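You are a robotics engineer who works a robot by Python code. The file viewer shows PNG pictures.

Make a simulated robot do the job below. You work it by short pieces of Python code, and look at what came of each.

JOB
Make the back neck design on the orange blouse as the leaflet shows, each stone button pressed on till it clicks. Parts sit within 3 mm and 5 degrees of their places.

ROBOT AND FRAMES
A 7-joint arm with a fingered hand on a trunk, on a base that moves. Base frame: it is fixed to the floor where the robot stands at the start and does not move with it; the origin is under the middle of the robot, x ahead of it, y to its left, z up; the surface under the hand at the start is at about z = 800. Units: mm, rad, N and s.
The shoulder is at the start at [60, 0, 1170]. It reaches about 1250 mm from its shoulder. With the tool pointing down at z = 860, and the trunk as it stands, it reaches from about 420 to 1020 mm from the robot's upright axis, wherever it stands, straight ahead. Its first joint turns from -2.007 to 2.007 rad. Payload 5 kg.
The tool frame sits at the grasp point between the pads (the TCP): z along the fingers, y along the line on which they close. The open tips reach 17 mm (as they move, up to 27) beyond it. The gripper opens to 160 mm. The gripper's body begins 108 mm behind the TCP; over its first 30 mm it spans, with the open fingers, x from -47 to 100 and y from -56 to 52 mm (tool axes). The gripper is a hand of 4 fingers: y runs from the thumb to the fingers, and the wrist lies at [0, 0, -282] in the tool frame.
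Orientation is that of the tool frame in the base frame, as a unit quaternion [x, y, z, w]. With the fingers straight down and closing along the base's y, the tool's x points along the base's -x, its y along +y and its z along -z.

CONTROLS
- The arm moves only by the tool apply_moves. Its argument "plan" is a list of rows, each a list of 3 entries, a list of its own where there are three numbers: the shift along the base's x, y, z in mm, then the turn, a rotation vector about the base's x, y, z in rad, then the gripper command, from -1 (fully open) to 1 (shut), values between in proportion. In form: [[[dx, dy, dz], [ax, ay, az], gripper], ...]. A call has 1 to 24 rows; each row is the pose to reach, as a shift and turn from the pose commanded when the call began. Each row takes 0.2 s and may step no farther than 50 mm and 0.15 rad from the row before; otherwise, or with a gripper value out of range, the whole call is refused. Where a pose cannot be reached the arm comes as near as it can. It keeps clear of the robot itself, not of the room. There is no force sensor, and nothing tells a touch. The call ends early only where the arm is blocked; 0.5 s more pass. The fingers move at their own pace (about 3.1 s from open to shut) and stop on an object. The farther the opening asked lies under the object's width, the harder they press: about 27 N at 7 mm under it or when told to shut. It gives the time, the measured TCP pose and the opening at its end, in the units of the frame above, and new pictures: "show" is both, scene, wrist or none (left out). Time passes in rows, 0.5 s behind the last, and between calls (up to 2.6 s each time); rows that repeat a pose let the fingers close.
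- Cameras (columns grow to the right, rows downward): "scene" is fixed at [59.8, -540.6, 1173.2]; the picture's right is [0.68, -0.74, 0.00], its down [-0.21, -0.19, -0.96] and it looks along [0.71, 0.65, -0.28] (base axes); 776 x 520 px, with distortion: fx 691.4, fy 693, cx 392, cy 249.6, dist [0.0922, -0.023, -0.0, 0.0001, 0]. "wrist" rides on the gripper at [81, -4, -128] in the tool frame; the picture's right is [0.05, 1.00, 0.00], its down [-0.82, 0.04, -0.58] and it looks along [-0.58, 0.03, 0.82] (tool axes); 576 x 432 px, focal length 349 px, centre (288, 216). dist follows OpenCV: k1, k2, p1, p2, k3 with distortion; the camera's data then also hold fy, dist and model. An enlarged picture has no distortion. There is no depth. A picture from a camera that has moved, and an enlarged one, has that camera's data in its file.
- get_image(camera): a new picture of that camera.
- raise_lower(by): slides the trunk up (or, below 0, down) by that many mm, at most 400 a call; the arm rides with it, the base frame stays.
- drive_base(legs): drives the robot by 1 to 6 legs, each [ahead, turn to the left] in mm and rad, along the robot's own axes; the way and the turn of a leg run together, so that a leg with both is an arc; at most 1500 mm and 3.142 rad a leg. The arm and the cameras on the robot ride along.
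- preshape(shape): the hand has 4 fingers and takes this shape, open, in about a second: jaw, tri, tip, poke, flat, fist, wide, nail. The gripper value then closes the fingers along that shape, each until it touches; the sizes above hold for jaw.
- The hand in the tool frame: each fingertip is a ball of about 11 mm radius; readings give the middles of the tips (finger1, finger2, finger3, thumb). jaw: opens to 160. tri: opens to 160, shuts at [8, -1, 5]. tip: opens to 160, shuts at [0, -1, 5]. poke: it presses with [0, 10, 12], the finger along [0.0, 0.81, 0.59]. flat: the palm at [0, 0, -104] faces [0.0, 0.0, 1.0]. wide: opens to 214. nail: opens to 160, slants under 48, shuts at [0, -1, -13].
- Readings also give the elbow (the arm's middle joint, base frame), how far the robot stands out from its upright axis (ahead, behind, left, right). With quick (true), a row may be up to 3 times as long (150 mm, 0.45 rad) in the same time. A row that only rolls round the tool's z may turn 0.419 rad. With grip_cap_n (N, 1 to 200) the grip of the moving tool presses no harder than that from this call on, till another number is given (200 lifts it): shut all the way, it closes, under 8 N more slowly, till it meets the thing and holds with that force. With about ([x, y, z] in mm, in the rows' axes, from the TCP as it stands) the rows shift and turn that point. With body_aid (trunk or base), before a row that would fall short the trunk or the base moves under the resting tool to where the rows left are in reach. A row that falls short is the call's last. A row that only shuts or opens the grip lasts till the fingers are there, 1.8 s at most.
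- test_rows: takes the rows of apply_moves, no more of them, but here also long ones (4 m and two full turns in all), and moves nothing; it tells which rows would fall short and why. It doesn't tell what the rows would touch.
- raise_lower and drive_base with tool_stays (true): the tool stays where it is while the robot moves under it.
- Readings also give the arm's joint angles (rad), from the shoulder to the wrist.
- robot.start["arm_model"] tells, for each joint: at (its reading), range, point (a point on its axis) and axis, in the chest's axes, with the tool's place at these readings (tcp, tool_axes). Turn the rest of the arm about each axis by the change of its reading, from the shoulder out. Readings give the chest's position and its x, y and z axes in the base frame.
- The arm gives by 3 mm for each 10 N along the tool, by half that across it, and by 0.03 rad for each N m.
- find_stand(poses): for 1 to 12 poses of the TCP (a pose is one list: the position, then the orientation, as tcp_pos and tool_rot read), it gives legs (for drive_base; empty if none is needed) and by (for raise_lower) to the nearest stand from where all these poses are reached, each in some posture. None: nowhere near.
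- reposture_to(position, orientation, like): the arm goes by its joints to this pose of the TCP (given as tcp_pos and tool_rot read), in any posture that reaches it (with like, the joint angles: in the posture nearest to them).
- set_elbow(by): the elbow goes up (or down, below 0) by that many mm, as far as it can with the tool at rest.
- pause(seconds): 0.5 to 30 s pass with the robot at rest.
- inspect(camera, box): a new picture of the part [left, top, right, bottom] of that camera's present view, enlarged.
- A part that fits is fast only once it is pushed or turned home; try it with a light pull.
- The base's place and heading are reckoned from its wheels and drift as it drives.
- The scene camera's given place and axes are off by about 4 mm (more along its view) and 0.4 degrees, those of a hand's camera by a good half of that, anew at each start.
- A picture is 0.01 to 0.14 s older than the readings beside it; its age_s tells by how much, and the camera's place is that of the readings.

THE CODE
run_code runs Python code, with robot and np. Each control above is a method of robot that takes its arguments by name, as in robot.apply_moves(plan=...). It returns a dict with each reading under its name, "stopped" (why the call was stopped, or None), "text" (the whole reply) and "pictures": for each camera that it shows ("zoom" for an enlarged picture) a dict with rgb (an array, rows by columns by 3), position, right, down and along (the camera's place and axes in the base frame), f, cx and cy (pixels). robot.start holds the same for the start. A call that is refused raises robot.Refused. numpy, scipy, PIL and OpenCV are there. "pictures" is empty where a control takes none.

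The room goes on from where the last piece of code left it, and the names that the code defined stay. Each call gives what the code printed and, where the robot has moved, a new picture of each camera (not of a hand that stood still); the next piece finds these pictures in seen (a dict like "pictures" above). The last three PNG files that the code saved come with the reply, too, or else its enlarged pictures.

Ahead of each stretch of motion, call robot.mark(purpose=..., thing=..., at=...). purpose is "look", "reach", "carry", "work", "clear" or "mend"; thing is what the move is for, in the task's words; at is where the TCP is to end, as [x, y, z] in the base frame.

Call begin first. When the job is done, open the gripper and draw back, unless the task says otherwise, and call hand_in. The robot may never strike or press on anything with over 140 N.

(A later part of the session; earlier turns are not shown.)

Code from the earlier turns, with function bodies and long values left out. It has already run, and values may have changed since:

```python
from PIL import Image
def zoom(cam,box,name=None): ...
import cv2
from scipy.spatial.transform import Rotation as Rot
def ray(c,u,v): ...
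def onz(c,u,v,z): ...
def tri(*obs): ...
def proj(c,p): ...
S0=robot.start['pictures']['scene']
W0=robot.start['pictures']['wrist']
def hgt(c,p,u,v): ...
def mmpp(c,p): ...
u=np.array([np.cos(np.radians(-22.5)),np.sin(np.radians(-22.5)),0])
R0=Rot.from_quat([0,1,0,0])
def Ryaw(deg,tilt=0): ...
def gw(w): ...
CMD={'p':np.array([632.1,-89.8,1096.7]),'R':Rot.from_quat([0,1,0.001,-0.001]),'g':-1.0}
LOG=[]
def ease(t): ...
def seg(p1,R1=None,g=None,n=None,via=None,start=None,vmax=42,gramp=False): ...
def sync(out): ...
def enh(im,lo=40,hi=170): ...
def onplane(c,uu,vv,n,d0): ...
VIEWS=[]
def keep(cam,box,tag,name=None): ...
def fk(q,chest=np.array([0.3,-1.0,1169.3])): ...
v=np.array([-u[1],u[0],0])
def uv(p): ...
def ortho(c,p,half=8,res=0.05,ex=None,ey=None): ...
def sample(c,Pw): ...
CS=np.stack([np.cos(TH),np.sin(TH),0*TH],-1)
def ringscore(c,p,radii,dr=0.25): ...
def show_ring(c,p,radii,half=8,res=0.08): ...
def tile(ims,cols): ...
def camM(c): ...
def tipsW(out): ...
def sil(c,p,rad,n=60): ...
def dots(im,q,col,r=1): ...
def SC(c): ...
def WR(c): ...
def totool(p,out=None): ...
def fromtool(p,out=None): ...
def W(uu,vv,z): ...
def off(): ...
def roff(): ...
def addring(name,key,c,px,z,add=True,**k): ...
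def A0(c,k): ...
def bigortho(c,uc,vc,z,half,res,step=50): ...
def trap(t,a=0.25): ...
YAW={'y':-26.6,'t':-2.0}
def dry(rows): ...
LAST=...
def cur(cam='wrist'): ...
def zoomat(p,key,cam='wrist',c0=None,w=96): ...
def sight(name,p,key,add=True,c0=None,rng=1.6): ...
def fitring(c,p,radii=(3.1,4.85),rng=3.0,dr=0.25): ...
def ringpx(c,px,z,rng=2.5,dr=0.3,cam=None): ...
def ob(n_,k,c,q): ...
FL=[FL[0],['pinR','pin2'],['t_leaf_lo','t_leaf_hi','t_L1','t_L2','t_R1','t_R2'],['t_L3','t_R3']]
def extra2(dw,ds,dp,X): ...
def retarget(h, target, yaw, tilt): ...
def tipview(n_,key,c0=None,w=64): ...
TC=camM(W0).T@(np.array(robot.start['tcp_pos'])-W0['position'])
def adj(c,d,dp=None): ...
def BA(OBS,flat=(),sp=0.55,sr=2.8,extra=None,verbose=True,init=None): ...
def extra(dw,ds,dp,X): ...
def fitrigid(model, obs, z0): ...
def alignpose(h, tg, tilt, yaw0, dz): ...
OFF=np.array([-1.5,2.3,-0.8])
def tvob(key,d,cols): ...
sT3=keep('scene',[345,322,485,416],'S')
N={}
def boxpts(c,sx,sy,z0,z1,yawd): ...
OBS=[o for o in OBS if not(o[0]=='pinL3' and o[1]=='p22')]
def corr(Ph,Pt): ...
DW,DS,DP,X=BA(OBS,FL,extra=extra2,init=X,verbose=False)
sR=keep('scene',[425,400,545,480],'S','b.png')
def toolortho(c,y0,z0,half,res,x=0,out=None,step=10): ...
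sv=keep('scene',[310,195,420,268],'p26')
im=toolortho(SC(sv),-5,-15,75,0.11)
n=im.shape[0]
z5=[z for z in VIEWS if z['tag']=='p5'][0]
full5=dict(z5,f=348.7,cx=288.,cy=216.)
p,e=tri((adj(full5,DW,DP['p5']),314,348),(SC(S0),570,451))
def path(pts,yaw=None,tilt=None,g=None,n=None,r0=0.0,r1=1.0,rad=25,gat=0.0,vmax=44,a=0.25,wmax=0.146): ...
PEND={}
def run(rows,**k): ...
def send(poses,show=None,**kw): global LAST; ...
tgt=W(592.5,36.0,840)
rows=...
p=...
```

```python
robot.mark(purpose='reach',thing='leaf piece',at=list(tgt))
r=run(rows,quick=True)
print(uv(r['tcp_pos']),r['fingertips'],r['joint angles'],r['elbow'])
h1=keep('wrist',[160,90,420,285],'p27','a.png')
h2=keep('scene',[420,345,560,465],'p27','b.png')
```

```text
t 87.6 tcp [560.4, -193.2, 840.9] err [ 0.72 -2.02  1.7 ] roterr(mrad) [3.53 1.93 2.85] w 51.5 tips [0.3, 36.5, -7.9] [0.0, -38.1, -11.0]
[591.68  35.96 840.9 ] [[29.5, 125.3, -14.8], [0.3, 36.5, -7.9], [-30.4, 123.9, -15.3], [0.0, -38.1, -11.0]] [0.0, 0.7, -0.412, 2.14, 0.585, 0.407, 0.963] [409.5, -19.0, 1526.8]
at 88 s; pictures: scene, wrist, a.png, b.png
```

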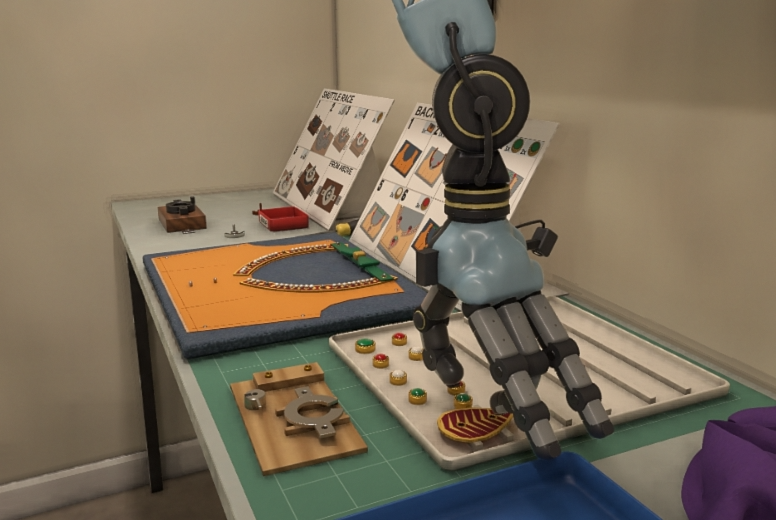

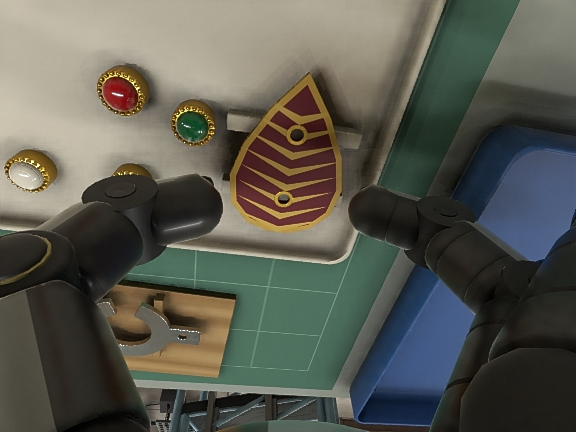

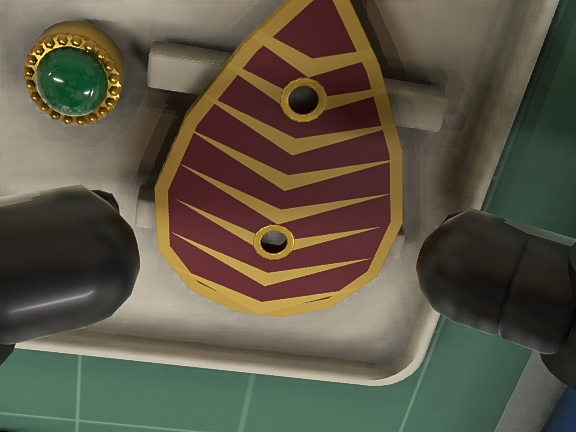

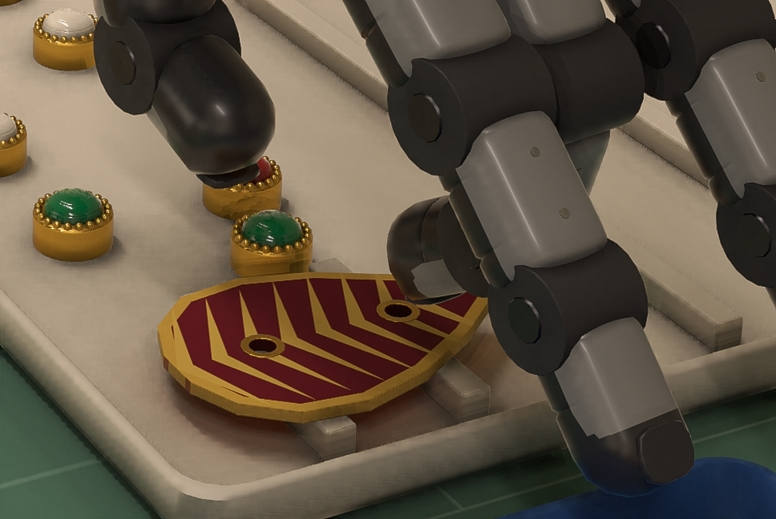

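```python
ims=[];c0=cur()
L1_=sight('leaf1',N['leaf1'],'p27',add=False,c0=c0,rng=3);L2_=sight('leaf2',N['leaf2'],'p27',add=False,c0=c0,rng=3)
print(totool(L1_),totool(L2_))
ex=(L2_-L1_)/np.linalg.norm(L2_-L1_);ey=np.cross([0,0,1],ex)
OUT=[(63.5,0),(44.5,14.7),(25.5,24.3),(9.5,28.5),(-6,26.5),(-17,18),(-22.2,6)]
OUT=OUT+[(a,-b) for a,b in OUT[:0:-1]]
OW=np.array([L1_+a*ex+b*ey-[0,0,0.25] for a,b in OUT])
im=h1['rgb'].copy();dots(im,proj(WR(h1),OW),(0,255,255),2);Image.fromarray(im).save('a.png')
tx=Rot.from_quat(LAST['tool_rot']).apply([1,0,0]);ty=np.cross(tx,[0,0,1])
print(np.c_[(OW-LAST['tcp_pos'])@tx,(OW-LAST['tcp_pos'])@ty])
bb=keep('wrist',[85,50,235,162],'p27','b.png')
```

```text
leaf1 p27 [576.25  34.66 814.65] 0.994 [285.15 218.28]
leaf2 p27 [611.78  34.76 814.65] 0.997 [281.37 223.46]
[-15.39  -1.84  26.24] [19.84  2.8  26.33]
[[ 47.56   7.52]
 [ 30.65  -9.53]
 [ 13.06 -21.53]
 [ -2.25 -27.79]
 [-17.88 -27.83]
 [-29.9  -20.83]
 [-36.62  -9.62]
 [-38.19   2.28]
 [-34.6   14.86]
 [-24.8   24.72]
 [ -9.69  28.73]
 [  6.72  26.65]
 [ 26.81  19.61]]
at 88 s; pictures: a.png, b.png
```

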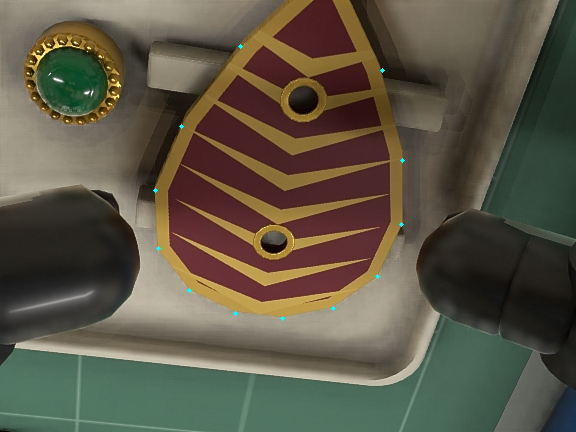

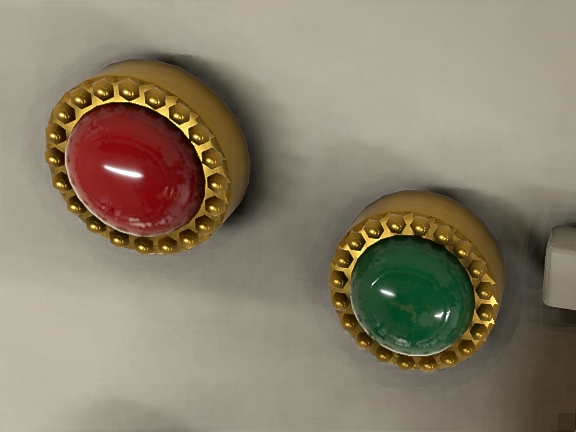

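```python
p=CMD['p']+0.6*u;p[2]=812.5-1.0
robot.mark(purpose='reach',thing='leaf piece',at=list(p-off()))
r=run(path([p],n=5,a=0.45))
print(uv(r['tcp_pos']),r['fingertips'])
h1=keep('wrist',[160,110,420,305],'p28','a.png')
h2=keep('scene',[410,365,550,475],'p28','b.png')
```

```text
t 88.8 tcp [561.5, -194.0, 812.9] err [ 1.27 -2.59  1.4 ] roterr(mrad) [3.58 1.96 5.09] w 51.5 tips [0.3, 36.5, -7.9] [0.0, -38.1, -11.0]
[593.    35.64 812.9 ] [[29.5, 125.3, -14.8], [0.3, 36.5, -7.9], [-30.4, 123.9, -15.3], [0.0, -38.1, -11.0]]
at 89 s; pictures: scene, wrist, a.png, b.png
```

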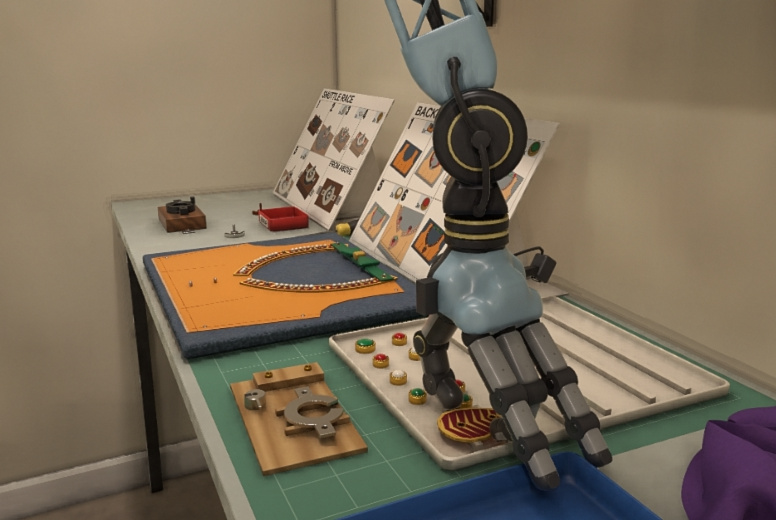

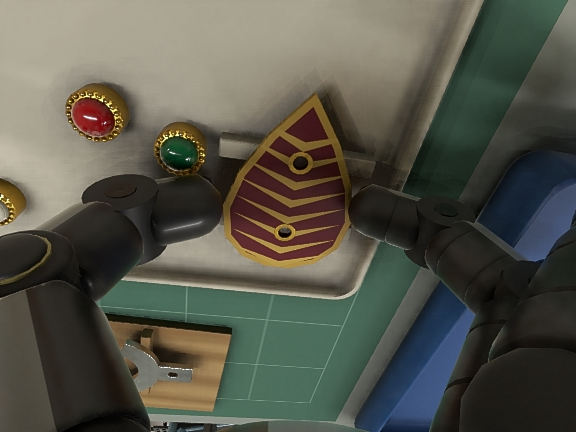

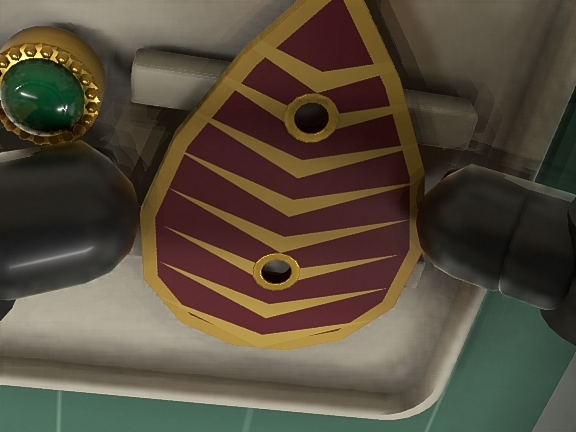

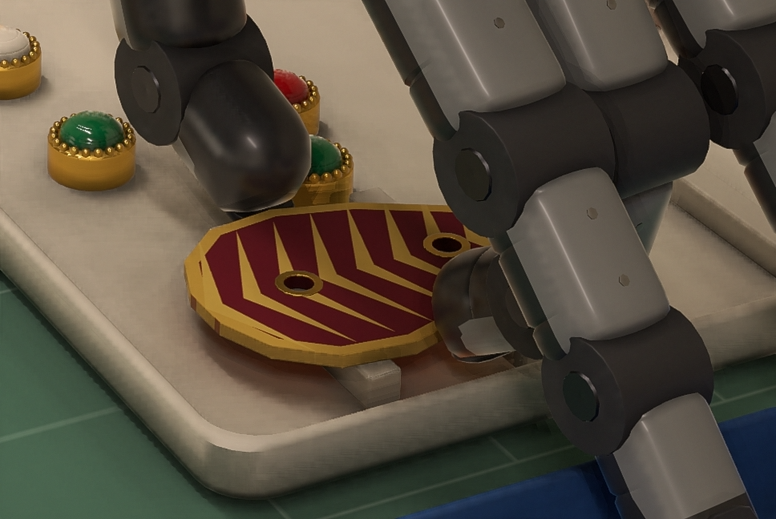

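```python
p=CMD['p'].copy();Rn=CMD['R']
r=send([(p+[0,0,-2.2],Rn,CMD['g']),(p+[0,0,-3.7],Rn,1.0),(p+[0,0,-3.7],Rn,1.0)],grip_cap_n=5)
print(r['fingertips'])
robot.mark(purpose='carry',thing='leaf piece',at=list(CMD['p']-off()+[0,0,28]))
r=run(path([CMD['p']+[0,0,30]],n=5,a=0.3))
print(uv(r['tcp_pos']),r['fingertips'])
h1=keep('wrist',[190,110,390,260],'p29','a.png')
h2=keep('scene',[410,345,550,455],'p29','b.png')
```

```text
t 89.9 tcp [561.1, -194.1, 809.5] err [ 0.87 -2.69  1.7 ] roterr(mrad) [3.58 1.96 5.09] w 49.4 tips [-0.3, 33.5, -11.1] [0.1, -36.0, -11.4]
[[30.2, 118.8, -10.3], [-0.3, 33.5, -11.1], [-29.9, 116.9, -9.0], [0.1, -36.0, -11.4]]
t 91.3 tcp [562.5, -194.9, 838.3] err [ 2.27 -3.49  0.5 ] roterr(mrad) [1.29 0.2  2.9 ] w 41.0 tips [-0.2, 32.0, -11.4] [-0.1, -34.4, -14.4]
[594.27  35.2  838.3 ] [[30.1, 99.9, 2.0], [-0.2, 32.0, -11.4], [-30.4, 99.3, 2.6], [-0.1, -34.4, -14.4]]
at 91 s; pictures: scene, wrist, a.png, b.png
```

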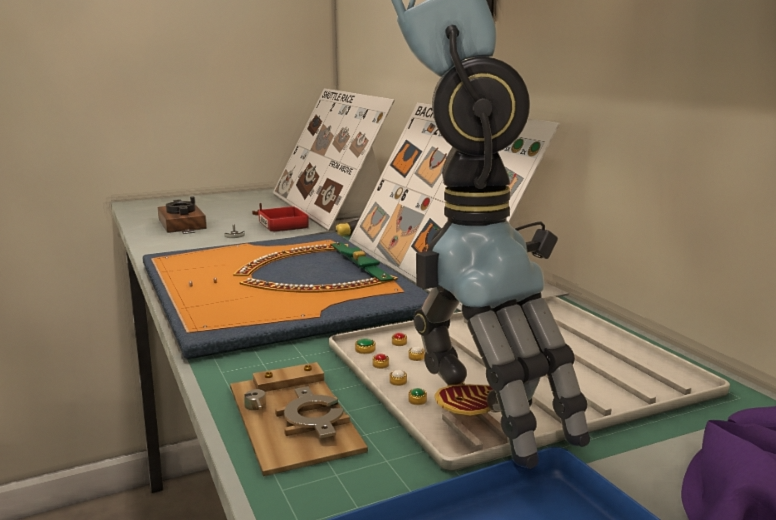

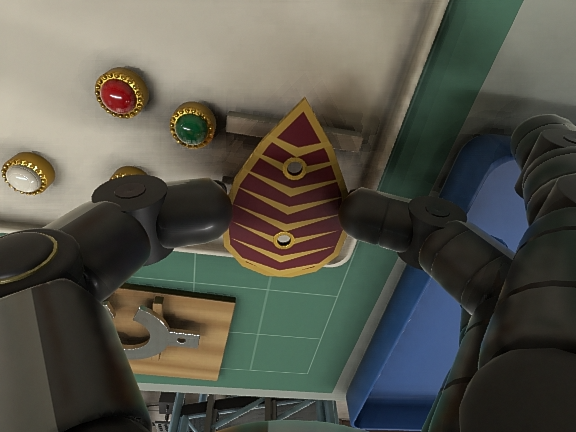

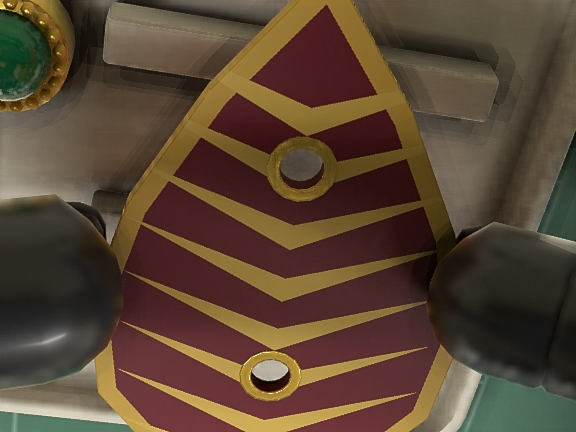

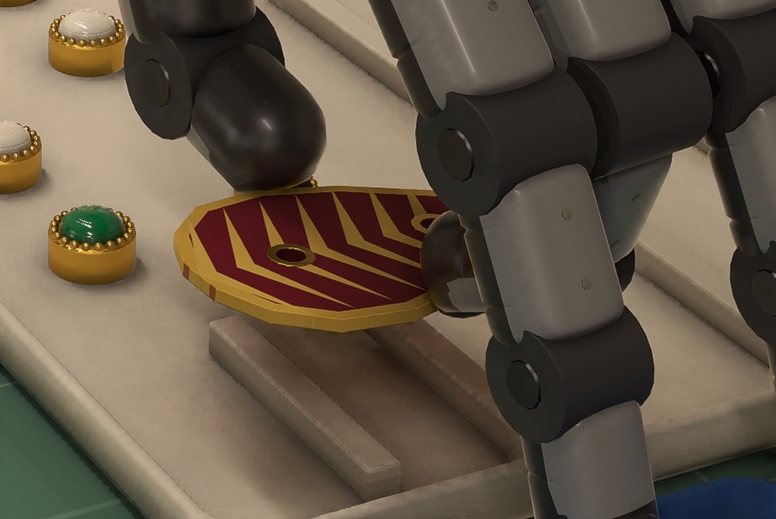

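```python
ims=[]
hw=keep('wrist',[200,85,380,290],'p29','a.png')
a1=ringpx(h1,(270,376),842,rng=1.5);a2=ringpx(h1,(302,168),842,rng=1.5);s1=ringpx(h2,(291,255),842,rng=1.5,dr=0.4)
Image.fromarray(tile(ims,3)).save('b.png')
Ll=np.linalg.norm(X['leaf2']-X['leaf1'])
ML={'h1':np.array([0,0,0.25]),'h2':np.array([Ll,0,0.25])}
for i,(a_,b_) in enumerate(OUT):ML['o%d'%i]=np.array([a_,b_,0.])
print(OUT)
print('blue tray moved',uv(onz(SC(S0),563,447,817.8)-onz(SC(S0),570,451,817.8)))
T=fitrigid(ML,[('h1',a1[0],a1[1]),('h2',a2[0],a2[1]),('h1',s1[0],s1[1]),('h2',s1[0],np.array([432,224.]))],842)
im=hw['rgb'].copy();dots(im,proj(WR(hw),np.array(list(T.values()))),(0,255,255),2)
im2=h2['rgb'].copy();dots(im2,proj(SC(h2),np.array(list(T.values()))),(0,255,255),2);Image.fromarray(tile([im,im2],2)).save('a.png')
```

```text
[(63.5, 0), (44.5, 14.7), (25.5, 24.3), (9.5, 28.5), (-6, 26.5), (-17, 18), (-22.2, 6), (-22.2, -6), (-17, -18), (-6, -26.5), (9.5, -28.5), (25.5, -24.3), (44.5, -14.7)]
blue tray moved [-1.6   7.74  0.  ]
rigid res [ 0.23 -0.08  0.02 -0.15 -0.36 -0.05  0.05 -0.08] tilt deg [  1.17   3.37 -19.1 ]
at 91 s; pictures: b.png, a.png
```

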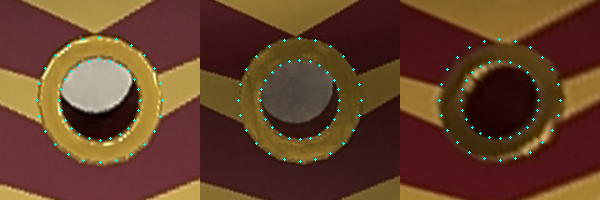

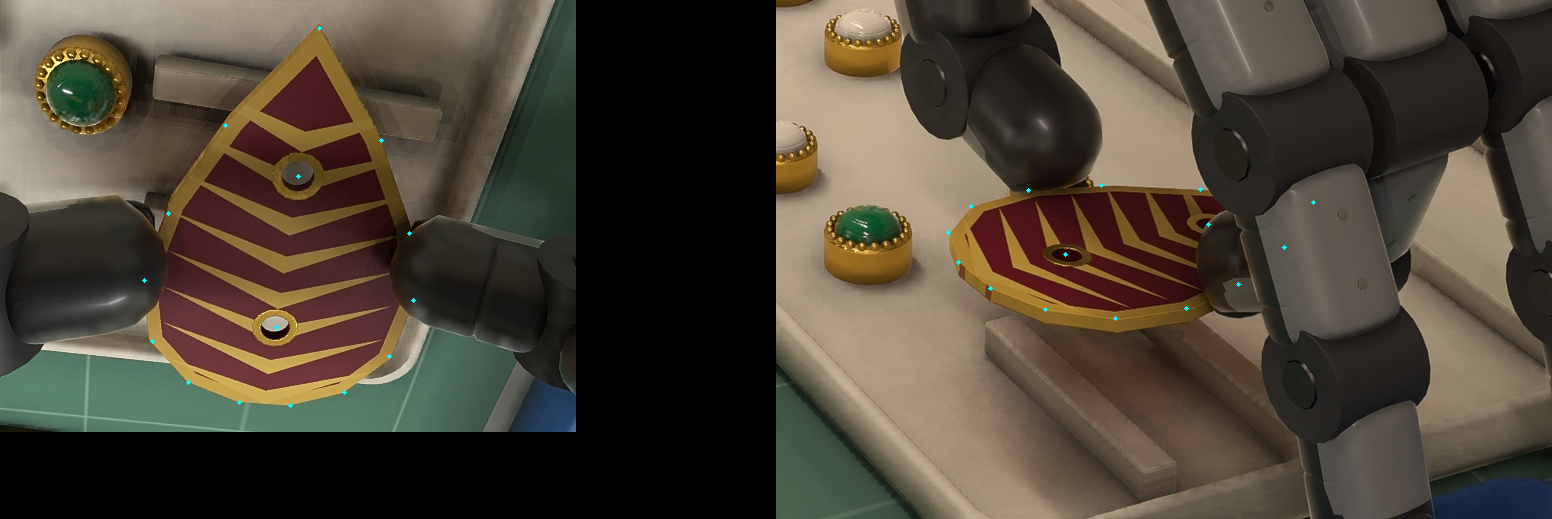

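```python
hL={k:totool(T[k]) for k in ('h1','h2')};print(hL)
PITCH=[0.0]
def Ryaw(deg,tilt=0,pitch=None):
    pitch=PITCH[0] if pitch is None else pitch
    return Rot.from_rotvec([0,0,np.radians(deg)])*R0*Rot.from_rotvec([np.radians(tilt),0,0])*Rot.from_rotvec([0,np.radians(pitch),0])
rows0=None
PITCH[0]=2.5
pt,yw=alignpose([hL['h1'],hL['h2']],[X['t_leaf_hi'],X['t_leaf_lo']],-6,-18,8.0);print(pt,yw,uv(pt))
PITCH[0]=0.0
rows=path([W(585,70,868),W(470,440,868),pt+OFF+[0,0,16],pt+OFF],yaw=yw,tilt=-6,n=24,rad=45,r0=0.06,r1=0.94,a=0.2,wmax=0.2)
rows=[(p,R*Rot.from_rotvec([0,np.radians(2.5)*ease((i+1)/len(rows)),0]),g) for i,(p,R,g) in enumerate(rows)]
print(len(rows),send(rows,test=True),max((b[1]*a[1].inv()).magnitude() for a,b in zip(rows,rows[1:])))
robot.mark(purpose='carry',thing='leaf piece',at=list(pt))
r=run(rows,quick=True);PITCH[0]=2.5
print(uv(r['tcp_pos']),r['fingertips'],r['joint angles'])
h1=keep('wrist',[190,110,390,260],'p30','a.png')
h2=keep('scene',[160,245,260,312],'p30','b.png')
```

```text
{'h1': array([-20.18,  -2.37,  -4.53]), 'h2': array([15.58,  0.19, -2.21])}
fit [ 0.03 -0.01 -0.03  0.01] heights over tips [8.48 8.  ]
[595.3  339.63 835.62] -18.16321704184393 [420.02 541.58 835.62]
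24 every row is in reach
fingertips at the last pose, as now bent (base frame): [[598.0, 443.0, 846.0], [605.0, 368.0, 850.0], [655.0, 425.0, 843.0], [585.0, 306.0, 846.0]] 0.17220200981579745
t 96.7 tcp [595.1, 340.9, 835.5] err [ 1.3  -1.03  0.68] roterr(mrad) [ 1.68 -0.72 -1.13] w 41.0 tips [-0.2, 32.0, -11.4] [-0.1, -34.4, -14.4]
[419.34 542.69 835.5 ] [[30.1, 99.9, 2.0], [-0.2, 32.0, -11.4], [-30.4, 99.3, 2.6], [-0.1, -34.4, -14.4]] [-0.244, 0.782, 0.349, 1.922, -0.332, 0.44, -0.464]
at 97 s; pictures: scene, wrist, a.png, b.png
```

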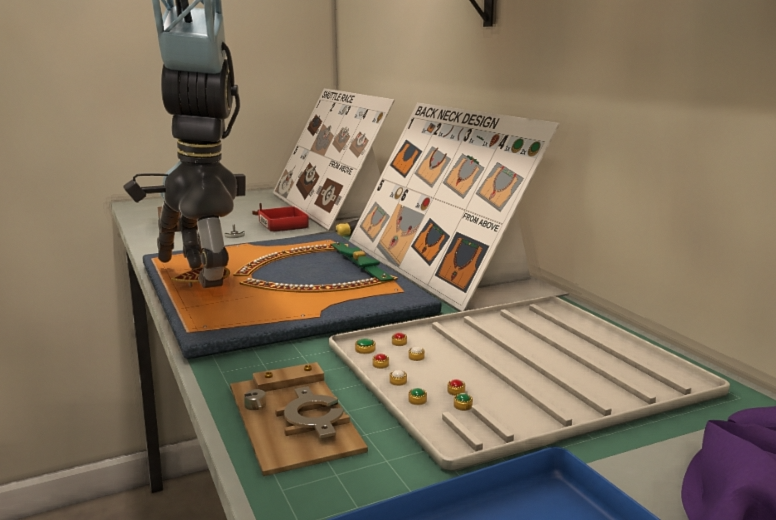

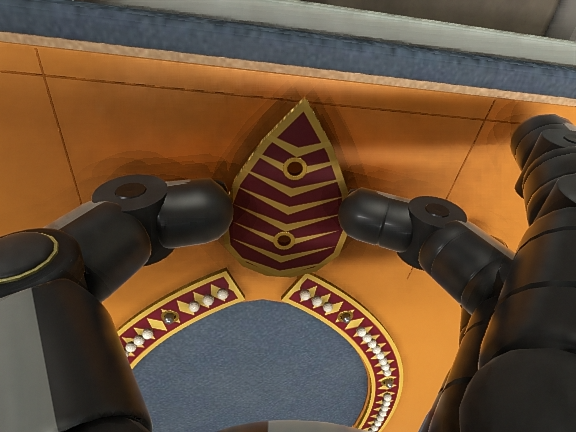

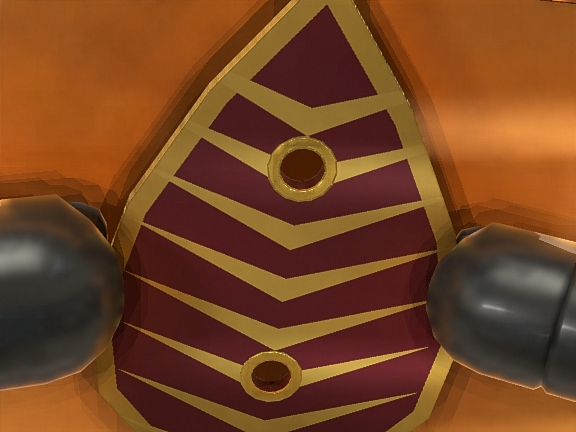

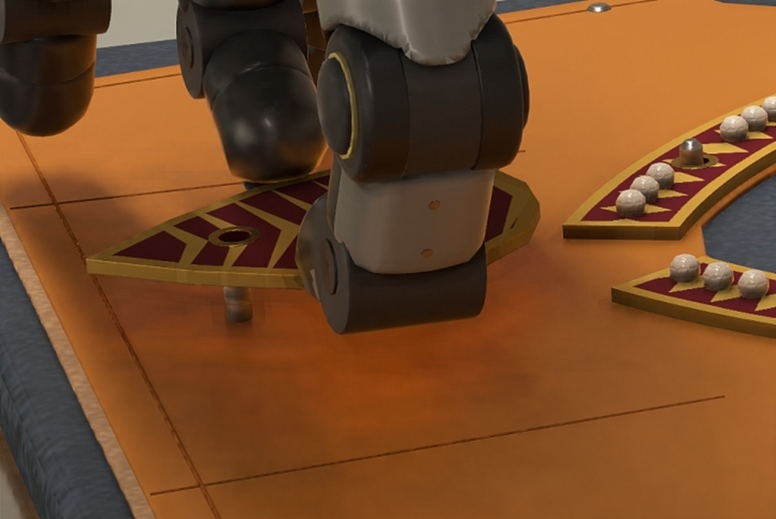

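```python
c0=cur();TV={n_:tipview(n_,'p30',c0) for n_ in ['t_L1','t_R1','t_L2']}
Image.fromarray(tile([t[1] for t in TV.values()],3)).save('a.png')
ims=[]
a1=ringpx(h1,(270,376),839,rng=1.5);a2=ringpx(h1,(302,168),839,rng=1.5);s1=ringpx(h2,(234,236),839,rng=1.5,dr=0.4)
Image.fromarray(tile(ims,3)).save('b.png')
```

```text
at 97 s; pictures: a.png, b.png
```

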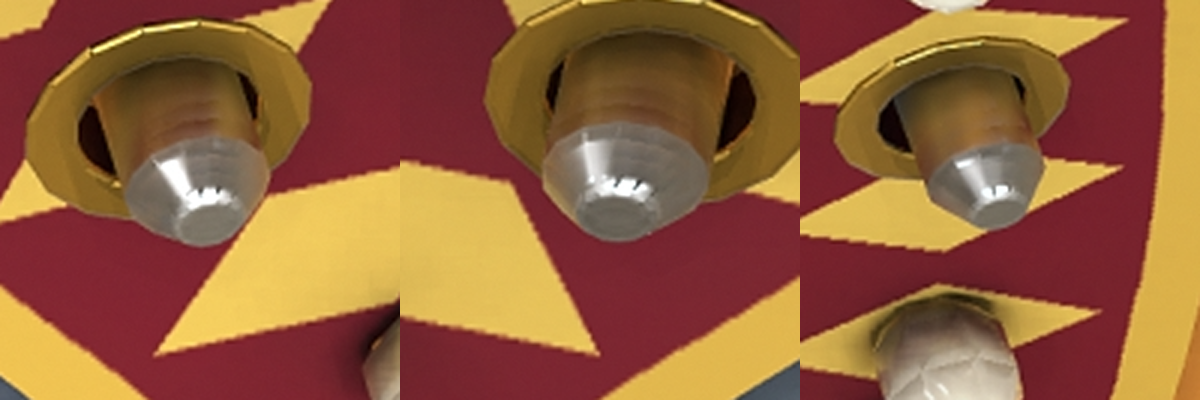

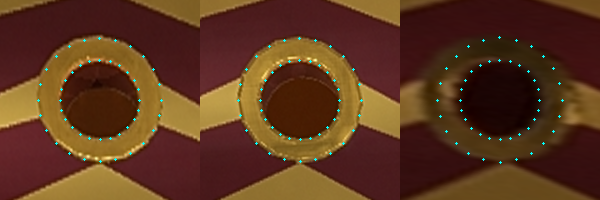

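```python
tvob('p30',dict(t_L1=(206,221),t_R1=(614,217),t_L2=(997,211)),3)
DW,DS,DP,X=BA(OBS,FL,extra=extra2,init=X,verbose=False);print(DP['p30'])
cw=adj(h1,DW,DP['p30'])
T=fitrigid(ML,[('h1',cw,a1[1]),('h2',cw,a2[1]),('h2',SC(h2),s1[1]),('o0',SC(h2),np.array([86,259.]))],839)
print(uv(T['h1']-X['t_leaf_hi']),uv(T['h2']-X['t_leaf_lo']),totool(T['h1']),totool(T['h2']))
dxy,dy=corr([T['h1'],T['h2']],[X['t_leaf_hi'],X['t_leaf_lo']])
```

```text
cost 90.4 n 173 dw [ 0.32  0.74 -1.07 -1.53  2.37  0.82] ds [ 0.29  5.35 -8.69 -3.62  1.17  1.88]
[-0.52 -0.03 -0.12 -0.12 -0.8   1.32]
rigid res [-0.02 -0.02  0.03 -0.23 -0.03 -0.11  0.23 -0.02] tilt deg [ -0.42  -1.12 157.15]
[0.64 4.33 8.45] [0.57 4.62 7.71] [-21.9    0.9   -4.42] [13.82  3.7  -1.81]
corr [-2.27 -3.94] 0.4585126725400796 [ 0.03 -0.01 -0.03  0.01]
at 97 s; pictures: none, as the robot has not moved
```

```python
for z in VIEWS:
    if z['cam']=='wrist' and z['tag'] in ('p21','p22','p27','p28','p29','p30') and z['box'][2]-z['box'][0]>100:
        Rm=Rot.from_quat(z['rot']);print(z['tag'],z['position']+camM(z)@TC-z['tcp'],Rm.inv().apply(z['position']-z['tcp']),Rm.inv().apply(z['along']),z['f'],z['cx'],z['cy'],z['box'])
print(a1[1],a2[1],totool(onz(WR(h1),*a1[1],839)),totool(onz(cw,*a1[1],839)))
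im=h2['rgb'].copy();dots(im,proj(SC(h2),np.array(list(T.values()))),(0,255,255),2);dots(im,proj(SC(h2),X['t_leaf_lo']+np.outer(np.arange(-7,10,2),[0,0,1])),(0,255,0),1)
Image.fromarray(im).save('a.png')
```

```text
p21 [ 0.05 -1.72  0.02] [  78.5    -3.06 -127.26] [-0.58  0.03  0.82] 1394.7 304.0 312.0 [212, 138, 356, 246]
p27 [ 3.67  2.72 -2.35] [  82.05   -5.26 -124.95] [-0.58  0.03  0.82] 772.4 283.6 279.1 [160, 90, 420, 285]
p27 [ 3.67  2.72 -2.35] [  82.05   -5.26 -124.95] [-0.58  0.03  0.82] 1338.9 779.5 638.4 [85, 50, 235, 162]
p28 [3.1  3.37 0.52] [  81.42   -5.83 -127.77] [-0.58  0.03  0.82] 772.4 283.6 234.8 [160, 110, 420, 305]
p29 [ 3.02  4.28 -0.43] [  81.     -6.47 -126.93] [-0.58  0.03  0.82] 1004.2 282.2 305.3 [190, 110, 390, 260]
p29 [ 3.02  4.28 -0.43] [  81.     -6.47 -126.93] [-0.58  0.03  0.82] 734.8 283.8 276.1 [200, 85, 380, 290]
p30 [ 0.27 -1.29 -0.87] [  78.77   -3.08 -126.26] [-0.58  0.03  0.82] 1004.2 282.2 305.3 [190, 110, 390, 260]
[270.55 375.94] [301.94 169.04] [-22.52   1.1   -4.39] [-21.95   0.92  -4.38]
at 97 s; pictures: a.png
```

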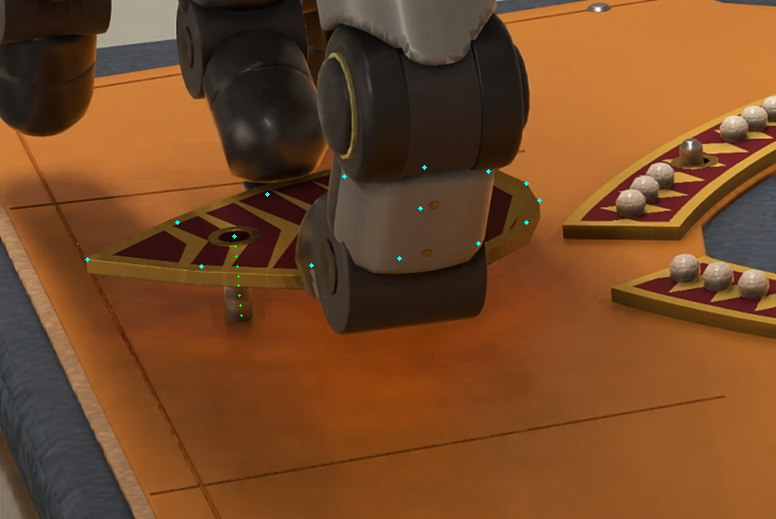

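```python
seenk={};
for z in VIEWS:
    if z['cam']=='wrist' and z['tag'] not in seenk and z['tag']!='p1':seenk[z['tag']]=z
A_=[];b_=[]
for k,z in seenk.items():
    A_.append(np.c_[Rot.from_quat(z['rot']).as_matrix(),np.eye(3)[:,:2]]);b_.append(z['position']-z['tcp'])
x_=np.linalg.lstsq(np.vstack(A_),np.concatenate(b_),rcond=None)[0];print(x_)
resid=np.array([b-A@x_ for A,b in zip(A_,b_)]);print(resid.std(0));CC=x_[:3];WB=np.r_[x_[3:],0]
print(np.c_[resid,[np.linalg.norm((Rot.from_quat(z['rot']).as_matrix().T@camM(z)-Rot.from_quat(robot.start['tool_rot']).as_matrix().T@camM(W0)))*1000 for z in seenk.values()]])
p=CMD['p']+[dxy[0],dxy[1],-3.7]
robot.mark(purpose='carry',thing='leaf piece',at=list(p-off()))
r=run(path([p],yaw=YAW['y']+dy,n=3,a=0.45))
h1=keep('wrist',[228,150,352,255],'p31','a.png')
h2=keep('scene',[160,245,260,312],'p31','b.png')
c0=cur();TV={n_:tipview(n_,'p31',c0) for n_ in ['t_L1','t_R1','t_L2']}
Image.fromarray(tile([t[1] for t in TV.values()],3)).save('c.png')
```

```text
[  80.81   -4.33 -126.76    1.14    0.8 ]
[1.01 0.85 0.81]
[[-0.69  2.21 -1.25  3.  ]
 [ 2.04  0.31 -0.51  2.99]
 [-0.23  1.39  0.71  5.99]
 [ 0.73 -0.77 -0.38  7.25]
 [-1.2   1.03  0.52  4.71]
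 [-1.31  0.83 -1.54  4.89]
 [-1.   -1.07  0.7   7.21]
 [-0.71 -1.7  -0.22  6.91]
 [ 1.97 -1.04 -0.23  2.74]
 [ 1.87  0.26 -0.03  3.92]
 [-0.23  0.49 -1.3   5.59]
 [-0.82 -0.17  1.36  9.45]
 [-0.28  0.3   0.61  4.53]
 [-0.01 -0.77 -0.49  5.53]
 [-0.87  0.22  0.25  2.54]
 [-0.15  0.08 -0.18  6.29]
 [ 1.25  0.18  0.42  3.53]
 [-1.33  0.38 -1.2   6.3 ]
 [-0.68 -1.16  0.03  3.2 ]
 [ 1.47 -0.62  0.6   4.74]
 [ 0.51 -0.56  1.34  5.12]
 [ 0.56 -0.3   0.55  3.32]
 [ 0.38  0.18  0.41  6.36]
 [-0.74  0.12  0.49  7.19]
 [-1.41 -1.09  0.45  4.21]
 [ 0.27 -0.29 -1.86  5.96]
 [-0.16  0.53  0.94  5.59]
 [-0.41  1.22  0.08  5.56]
 [ 1.19 -0.2  -0.46  5.12]]
t 97.5 tcp [592.7, 336.2, 831.9] err [ 1.17 -1.78  0.78] roterr(mrad) [ 1.4  -3.26  0.92] w 41.0 tips [-0.2, 32.0, -11.4] [-0.1, -34.4, -14.4]
at 98 s; pictures: scene, wrist, a.png, b.png, c.png
```

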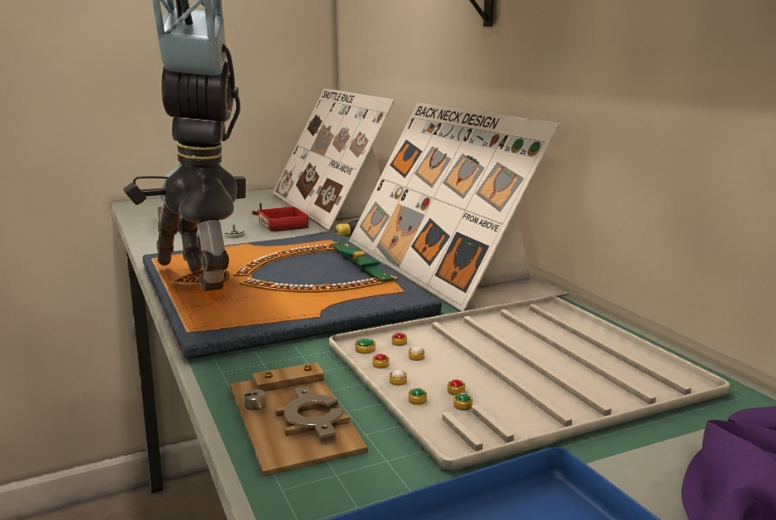

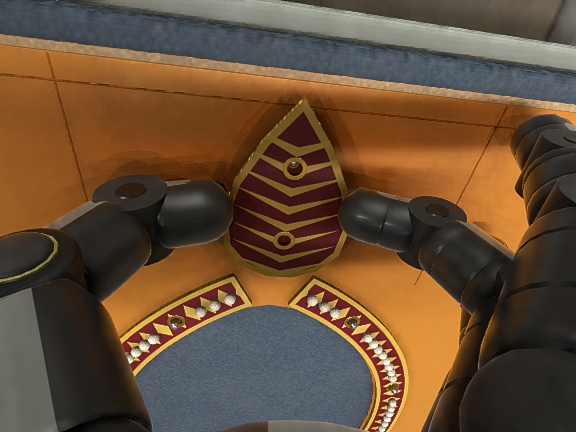

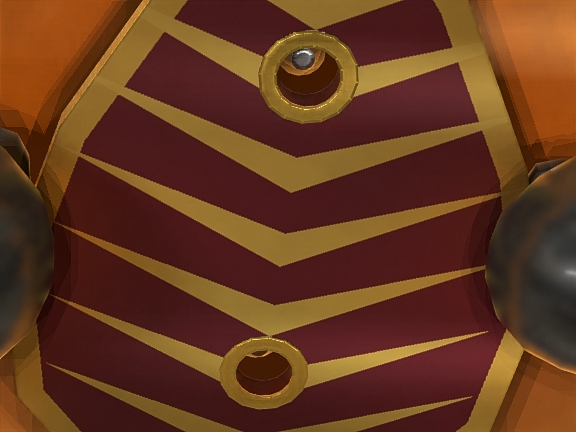

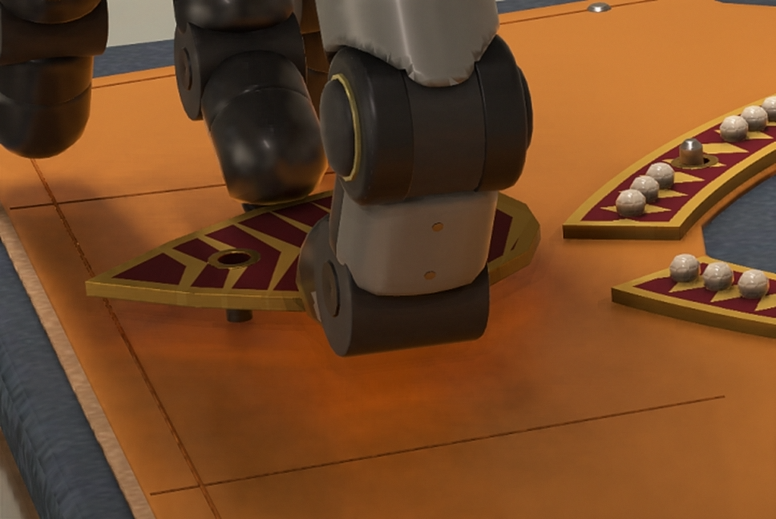

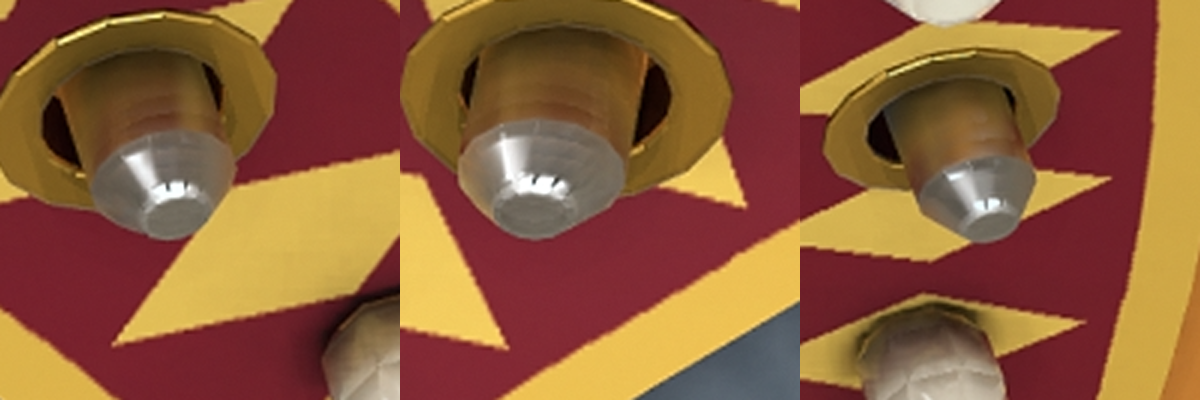

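```python
tvob('p31',dict(t_L1=(171,215),t_R1=(532,212),t_L2=(987,224)),3);ob('t_leaf_lo','p31',h1,(302.5,58))
DW,DS,DP,X=BA(OBS,FL,extra=extra2,init=X,verbose=False);print(DP['p31'])
cw=adj(h1,DW,DP['p31']);ims=[]
a1=ringpx(h1,(264,373),835,rng=1);a2=ringpx(h1,(308.5,76.5),835,rng=1)
T=fitrigid(ML,[('h1',cw,a1[1]),('h2',cw,a2[1]),('h2',SC(h2),np.array([234,258.])),('o0',SC(h2),np.array([85,281.]))],835)
print(uv(T['h1']-X['t_leaf_hi']),uv(T['h2']-X['t_leaf_lo']),proj(cw,X['t_leaf_hi']),proj(cw,X['t_leaf_lo']))
dxy,dy=corr([T['h1'],T['h2']],[X['t_leaf_hi'],X['t_leaf_lo']])
```

```text
cost 105.5 n 181 dw [ 0.38  0.76 -0.88 -1.42  2.84  0.34] ds [ 0.81  5.56 -8.64 -3.49  0.62  1.76]
[ 1.09  0.72 -0.9   0.59  2.38  0.21]
rigid res [-0.03 -0.05  0.04 -0.21 -0.11 -0.14  0.31 -0.  ] tilt deg [ -0.35  -1.05 157.63]
[-0.35 -0.06  5.54] [-0.39 -0.06  4.86] [258.24 345.6 ] [302.39  58.14]
corr [ 0.36 -0.09] -0.0012092455678495092 [ 0.02 -0.01 -0.02  0.01]
at 98 s; pictures: none, as the robot has not moved
```

```python
p0=CMD['p']+[dxy[0],dxy[1],0]
robot.mark(purpose='carry',thing='leaf piece',at=list(p0-off()+[0,0,-6.2]))
r=send([(p0+[0,0,dz],CMD['R'],CMD['g']) for dz in (-1,-3,-5,-6.2)])
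print(r['fingertips'])
h1=keep('wrist',[228,150,352,255],'p32','a.png')
h2=keep('scene',[150,245,260,319],'p32','b.png')
```

```text
t 98.5 tcp [593.1, 336.8, 826.4] err [ 1.2  -1.1   1.48] roterr(mrad) [ 1.68 -1.18 -0.94] w 41.0 tips [-0.2, 32.0, -11.4] [-0.1, -34.4, -14.4]
[[30.1, 99.9, 2.0], [-0.2, 32.0, -11.4], [-30.4, 99.3, 2.6], [-0.1, -34.4, -14.4]]
at 99 s; pictures: scene, wrist, a.png, b.png
```

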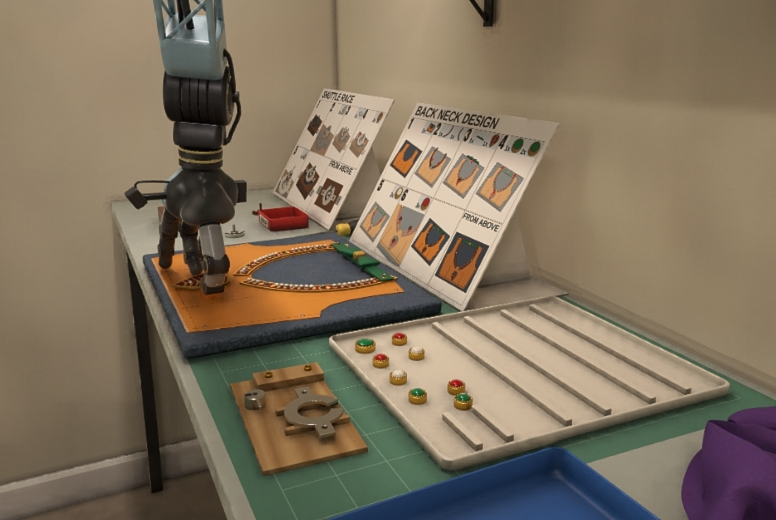

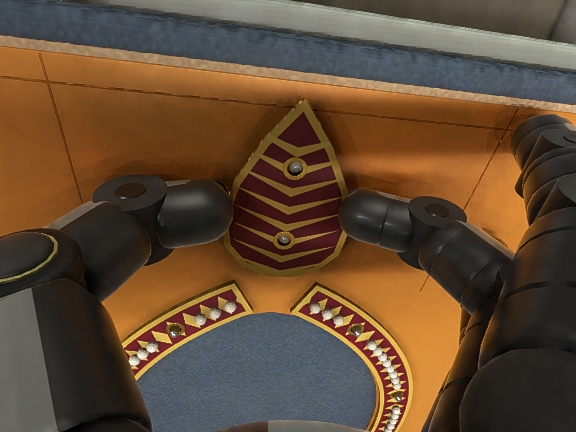

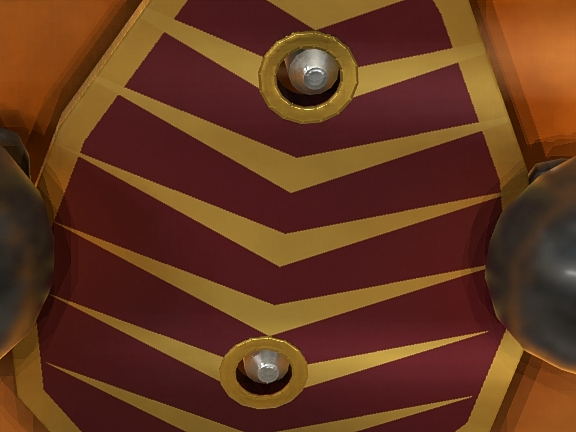

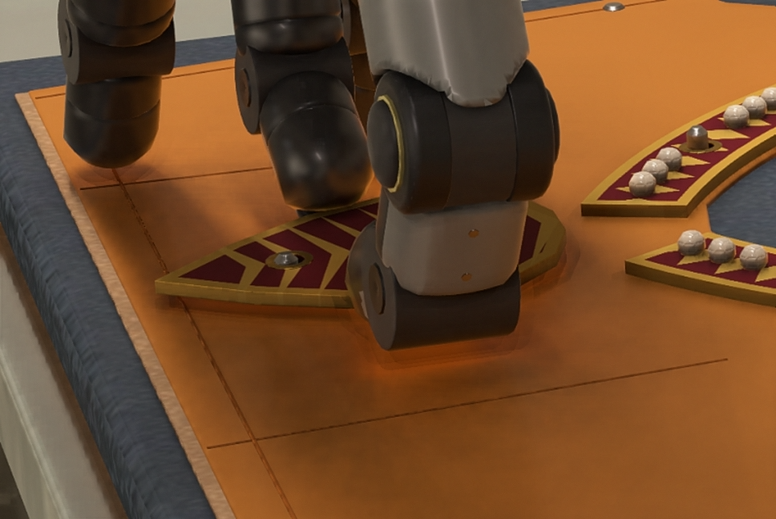

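```python
robot.mark(purpose='clear',thing='leaf piece',at=list(np.array(LAST['tcp_pos'])+[0,0,20]))
p=CMD['p'].copy()
r=send([(p,CMD['R'],gw(48))]+[(p+[0,0,dz],CMD['R'],gw(53)) for dz in (2,4,10,20)],grip_cap_n=8)
print(r['fingertips'])
h1=keep('wrist',[200,80,380,260],'p33','a.png')
h2=keep('scene',[150,245,260,319],'p33','b.png')
sT3=keep('scene',[345,322,485,416],'S')
def fitbutton(c,p,R):
    # base circle on the floor and the two upright sides, from the outline
    return None
im=sT3['rgb'].copy()
B={'G':(569,256.5),'R1':(617,256.5),'R2':(569,208.5),'W1':(617,208.5),'W2':(569,160.5),'g1':(569,112.5),'R3':(617,112.5),'g2':(607,82)}
for k,(a_,b_) in B.items():
    R_=12.9 if k=='G' else 9.9
    for zz in (803.5,811.8):dots(im,proj(SC(sT3),W(a_,b_,zz)+CS[::3]*R_),(0,255,255),1)
Image.fromarray(cv2.resize(im,None,fx=1.6,fy=1.6,interpolation=cv2.INTER_CUBIC)).save('c.png')
```

```text
t 100.5 tcp [592.6, 336.5, 847.0] err [ 0.7  -1.4   2.08] roterr(mrad) [ 3.34 -3.46 -1.08] w 53.1 tips [0.0, 37.0, -7.8] [0.4, -39.1, -9.7]
[[29.7, 123.9, -15.5], [0.0, 37.0, -7.8], [-29.8, 125.1, -15.0], [0.4, -39.1, -9.7]]
at 101 s; pictures: scene, wrist, a.png, b.png, c.png
```

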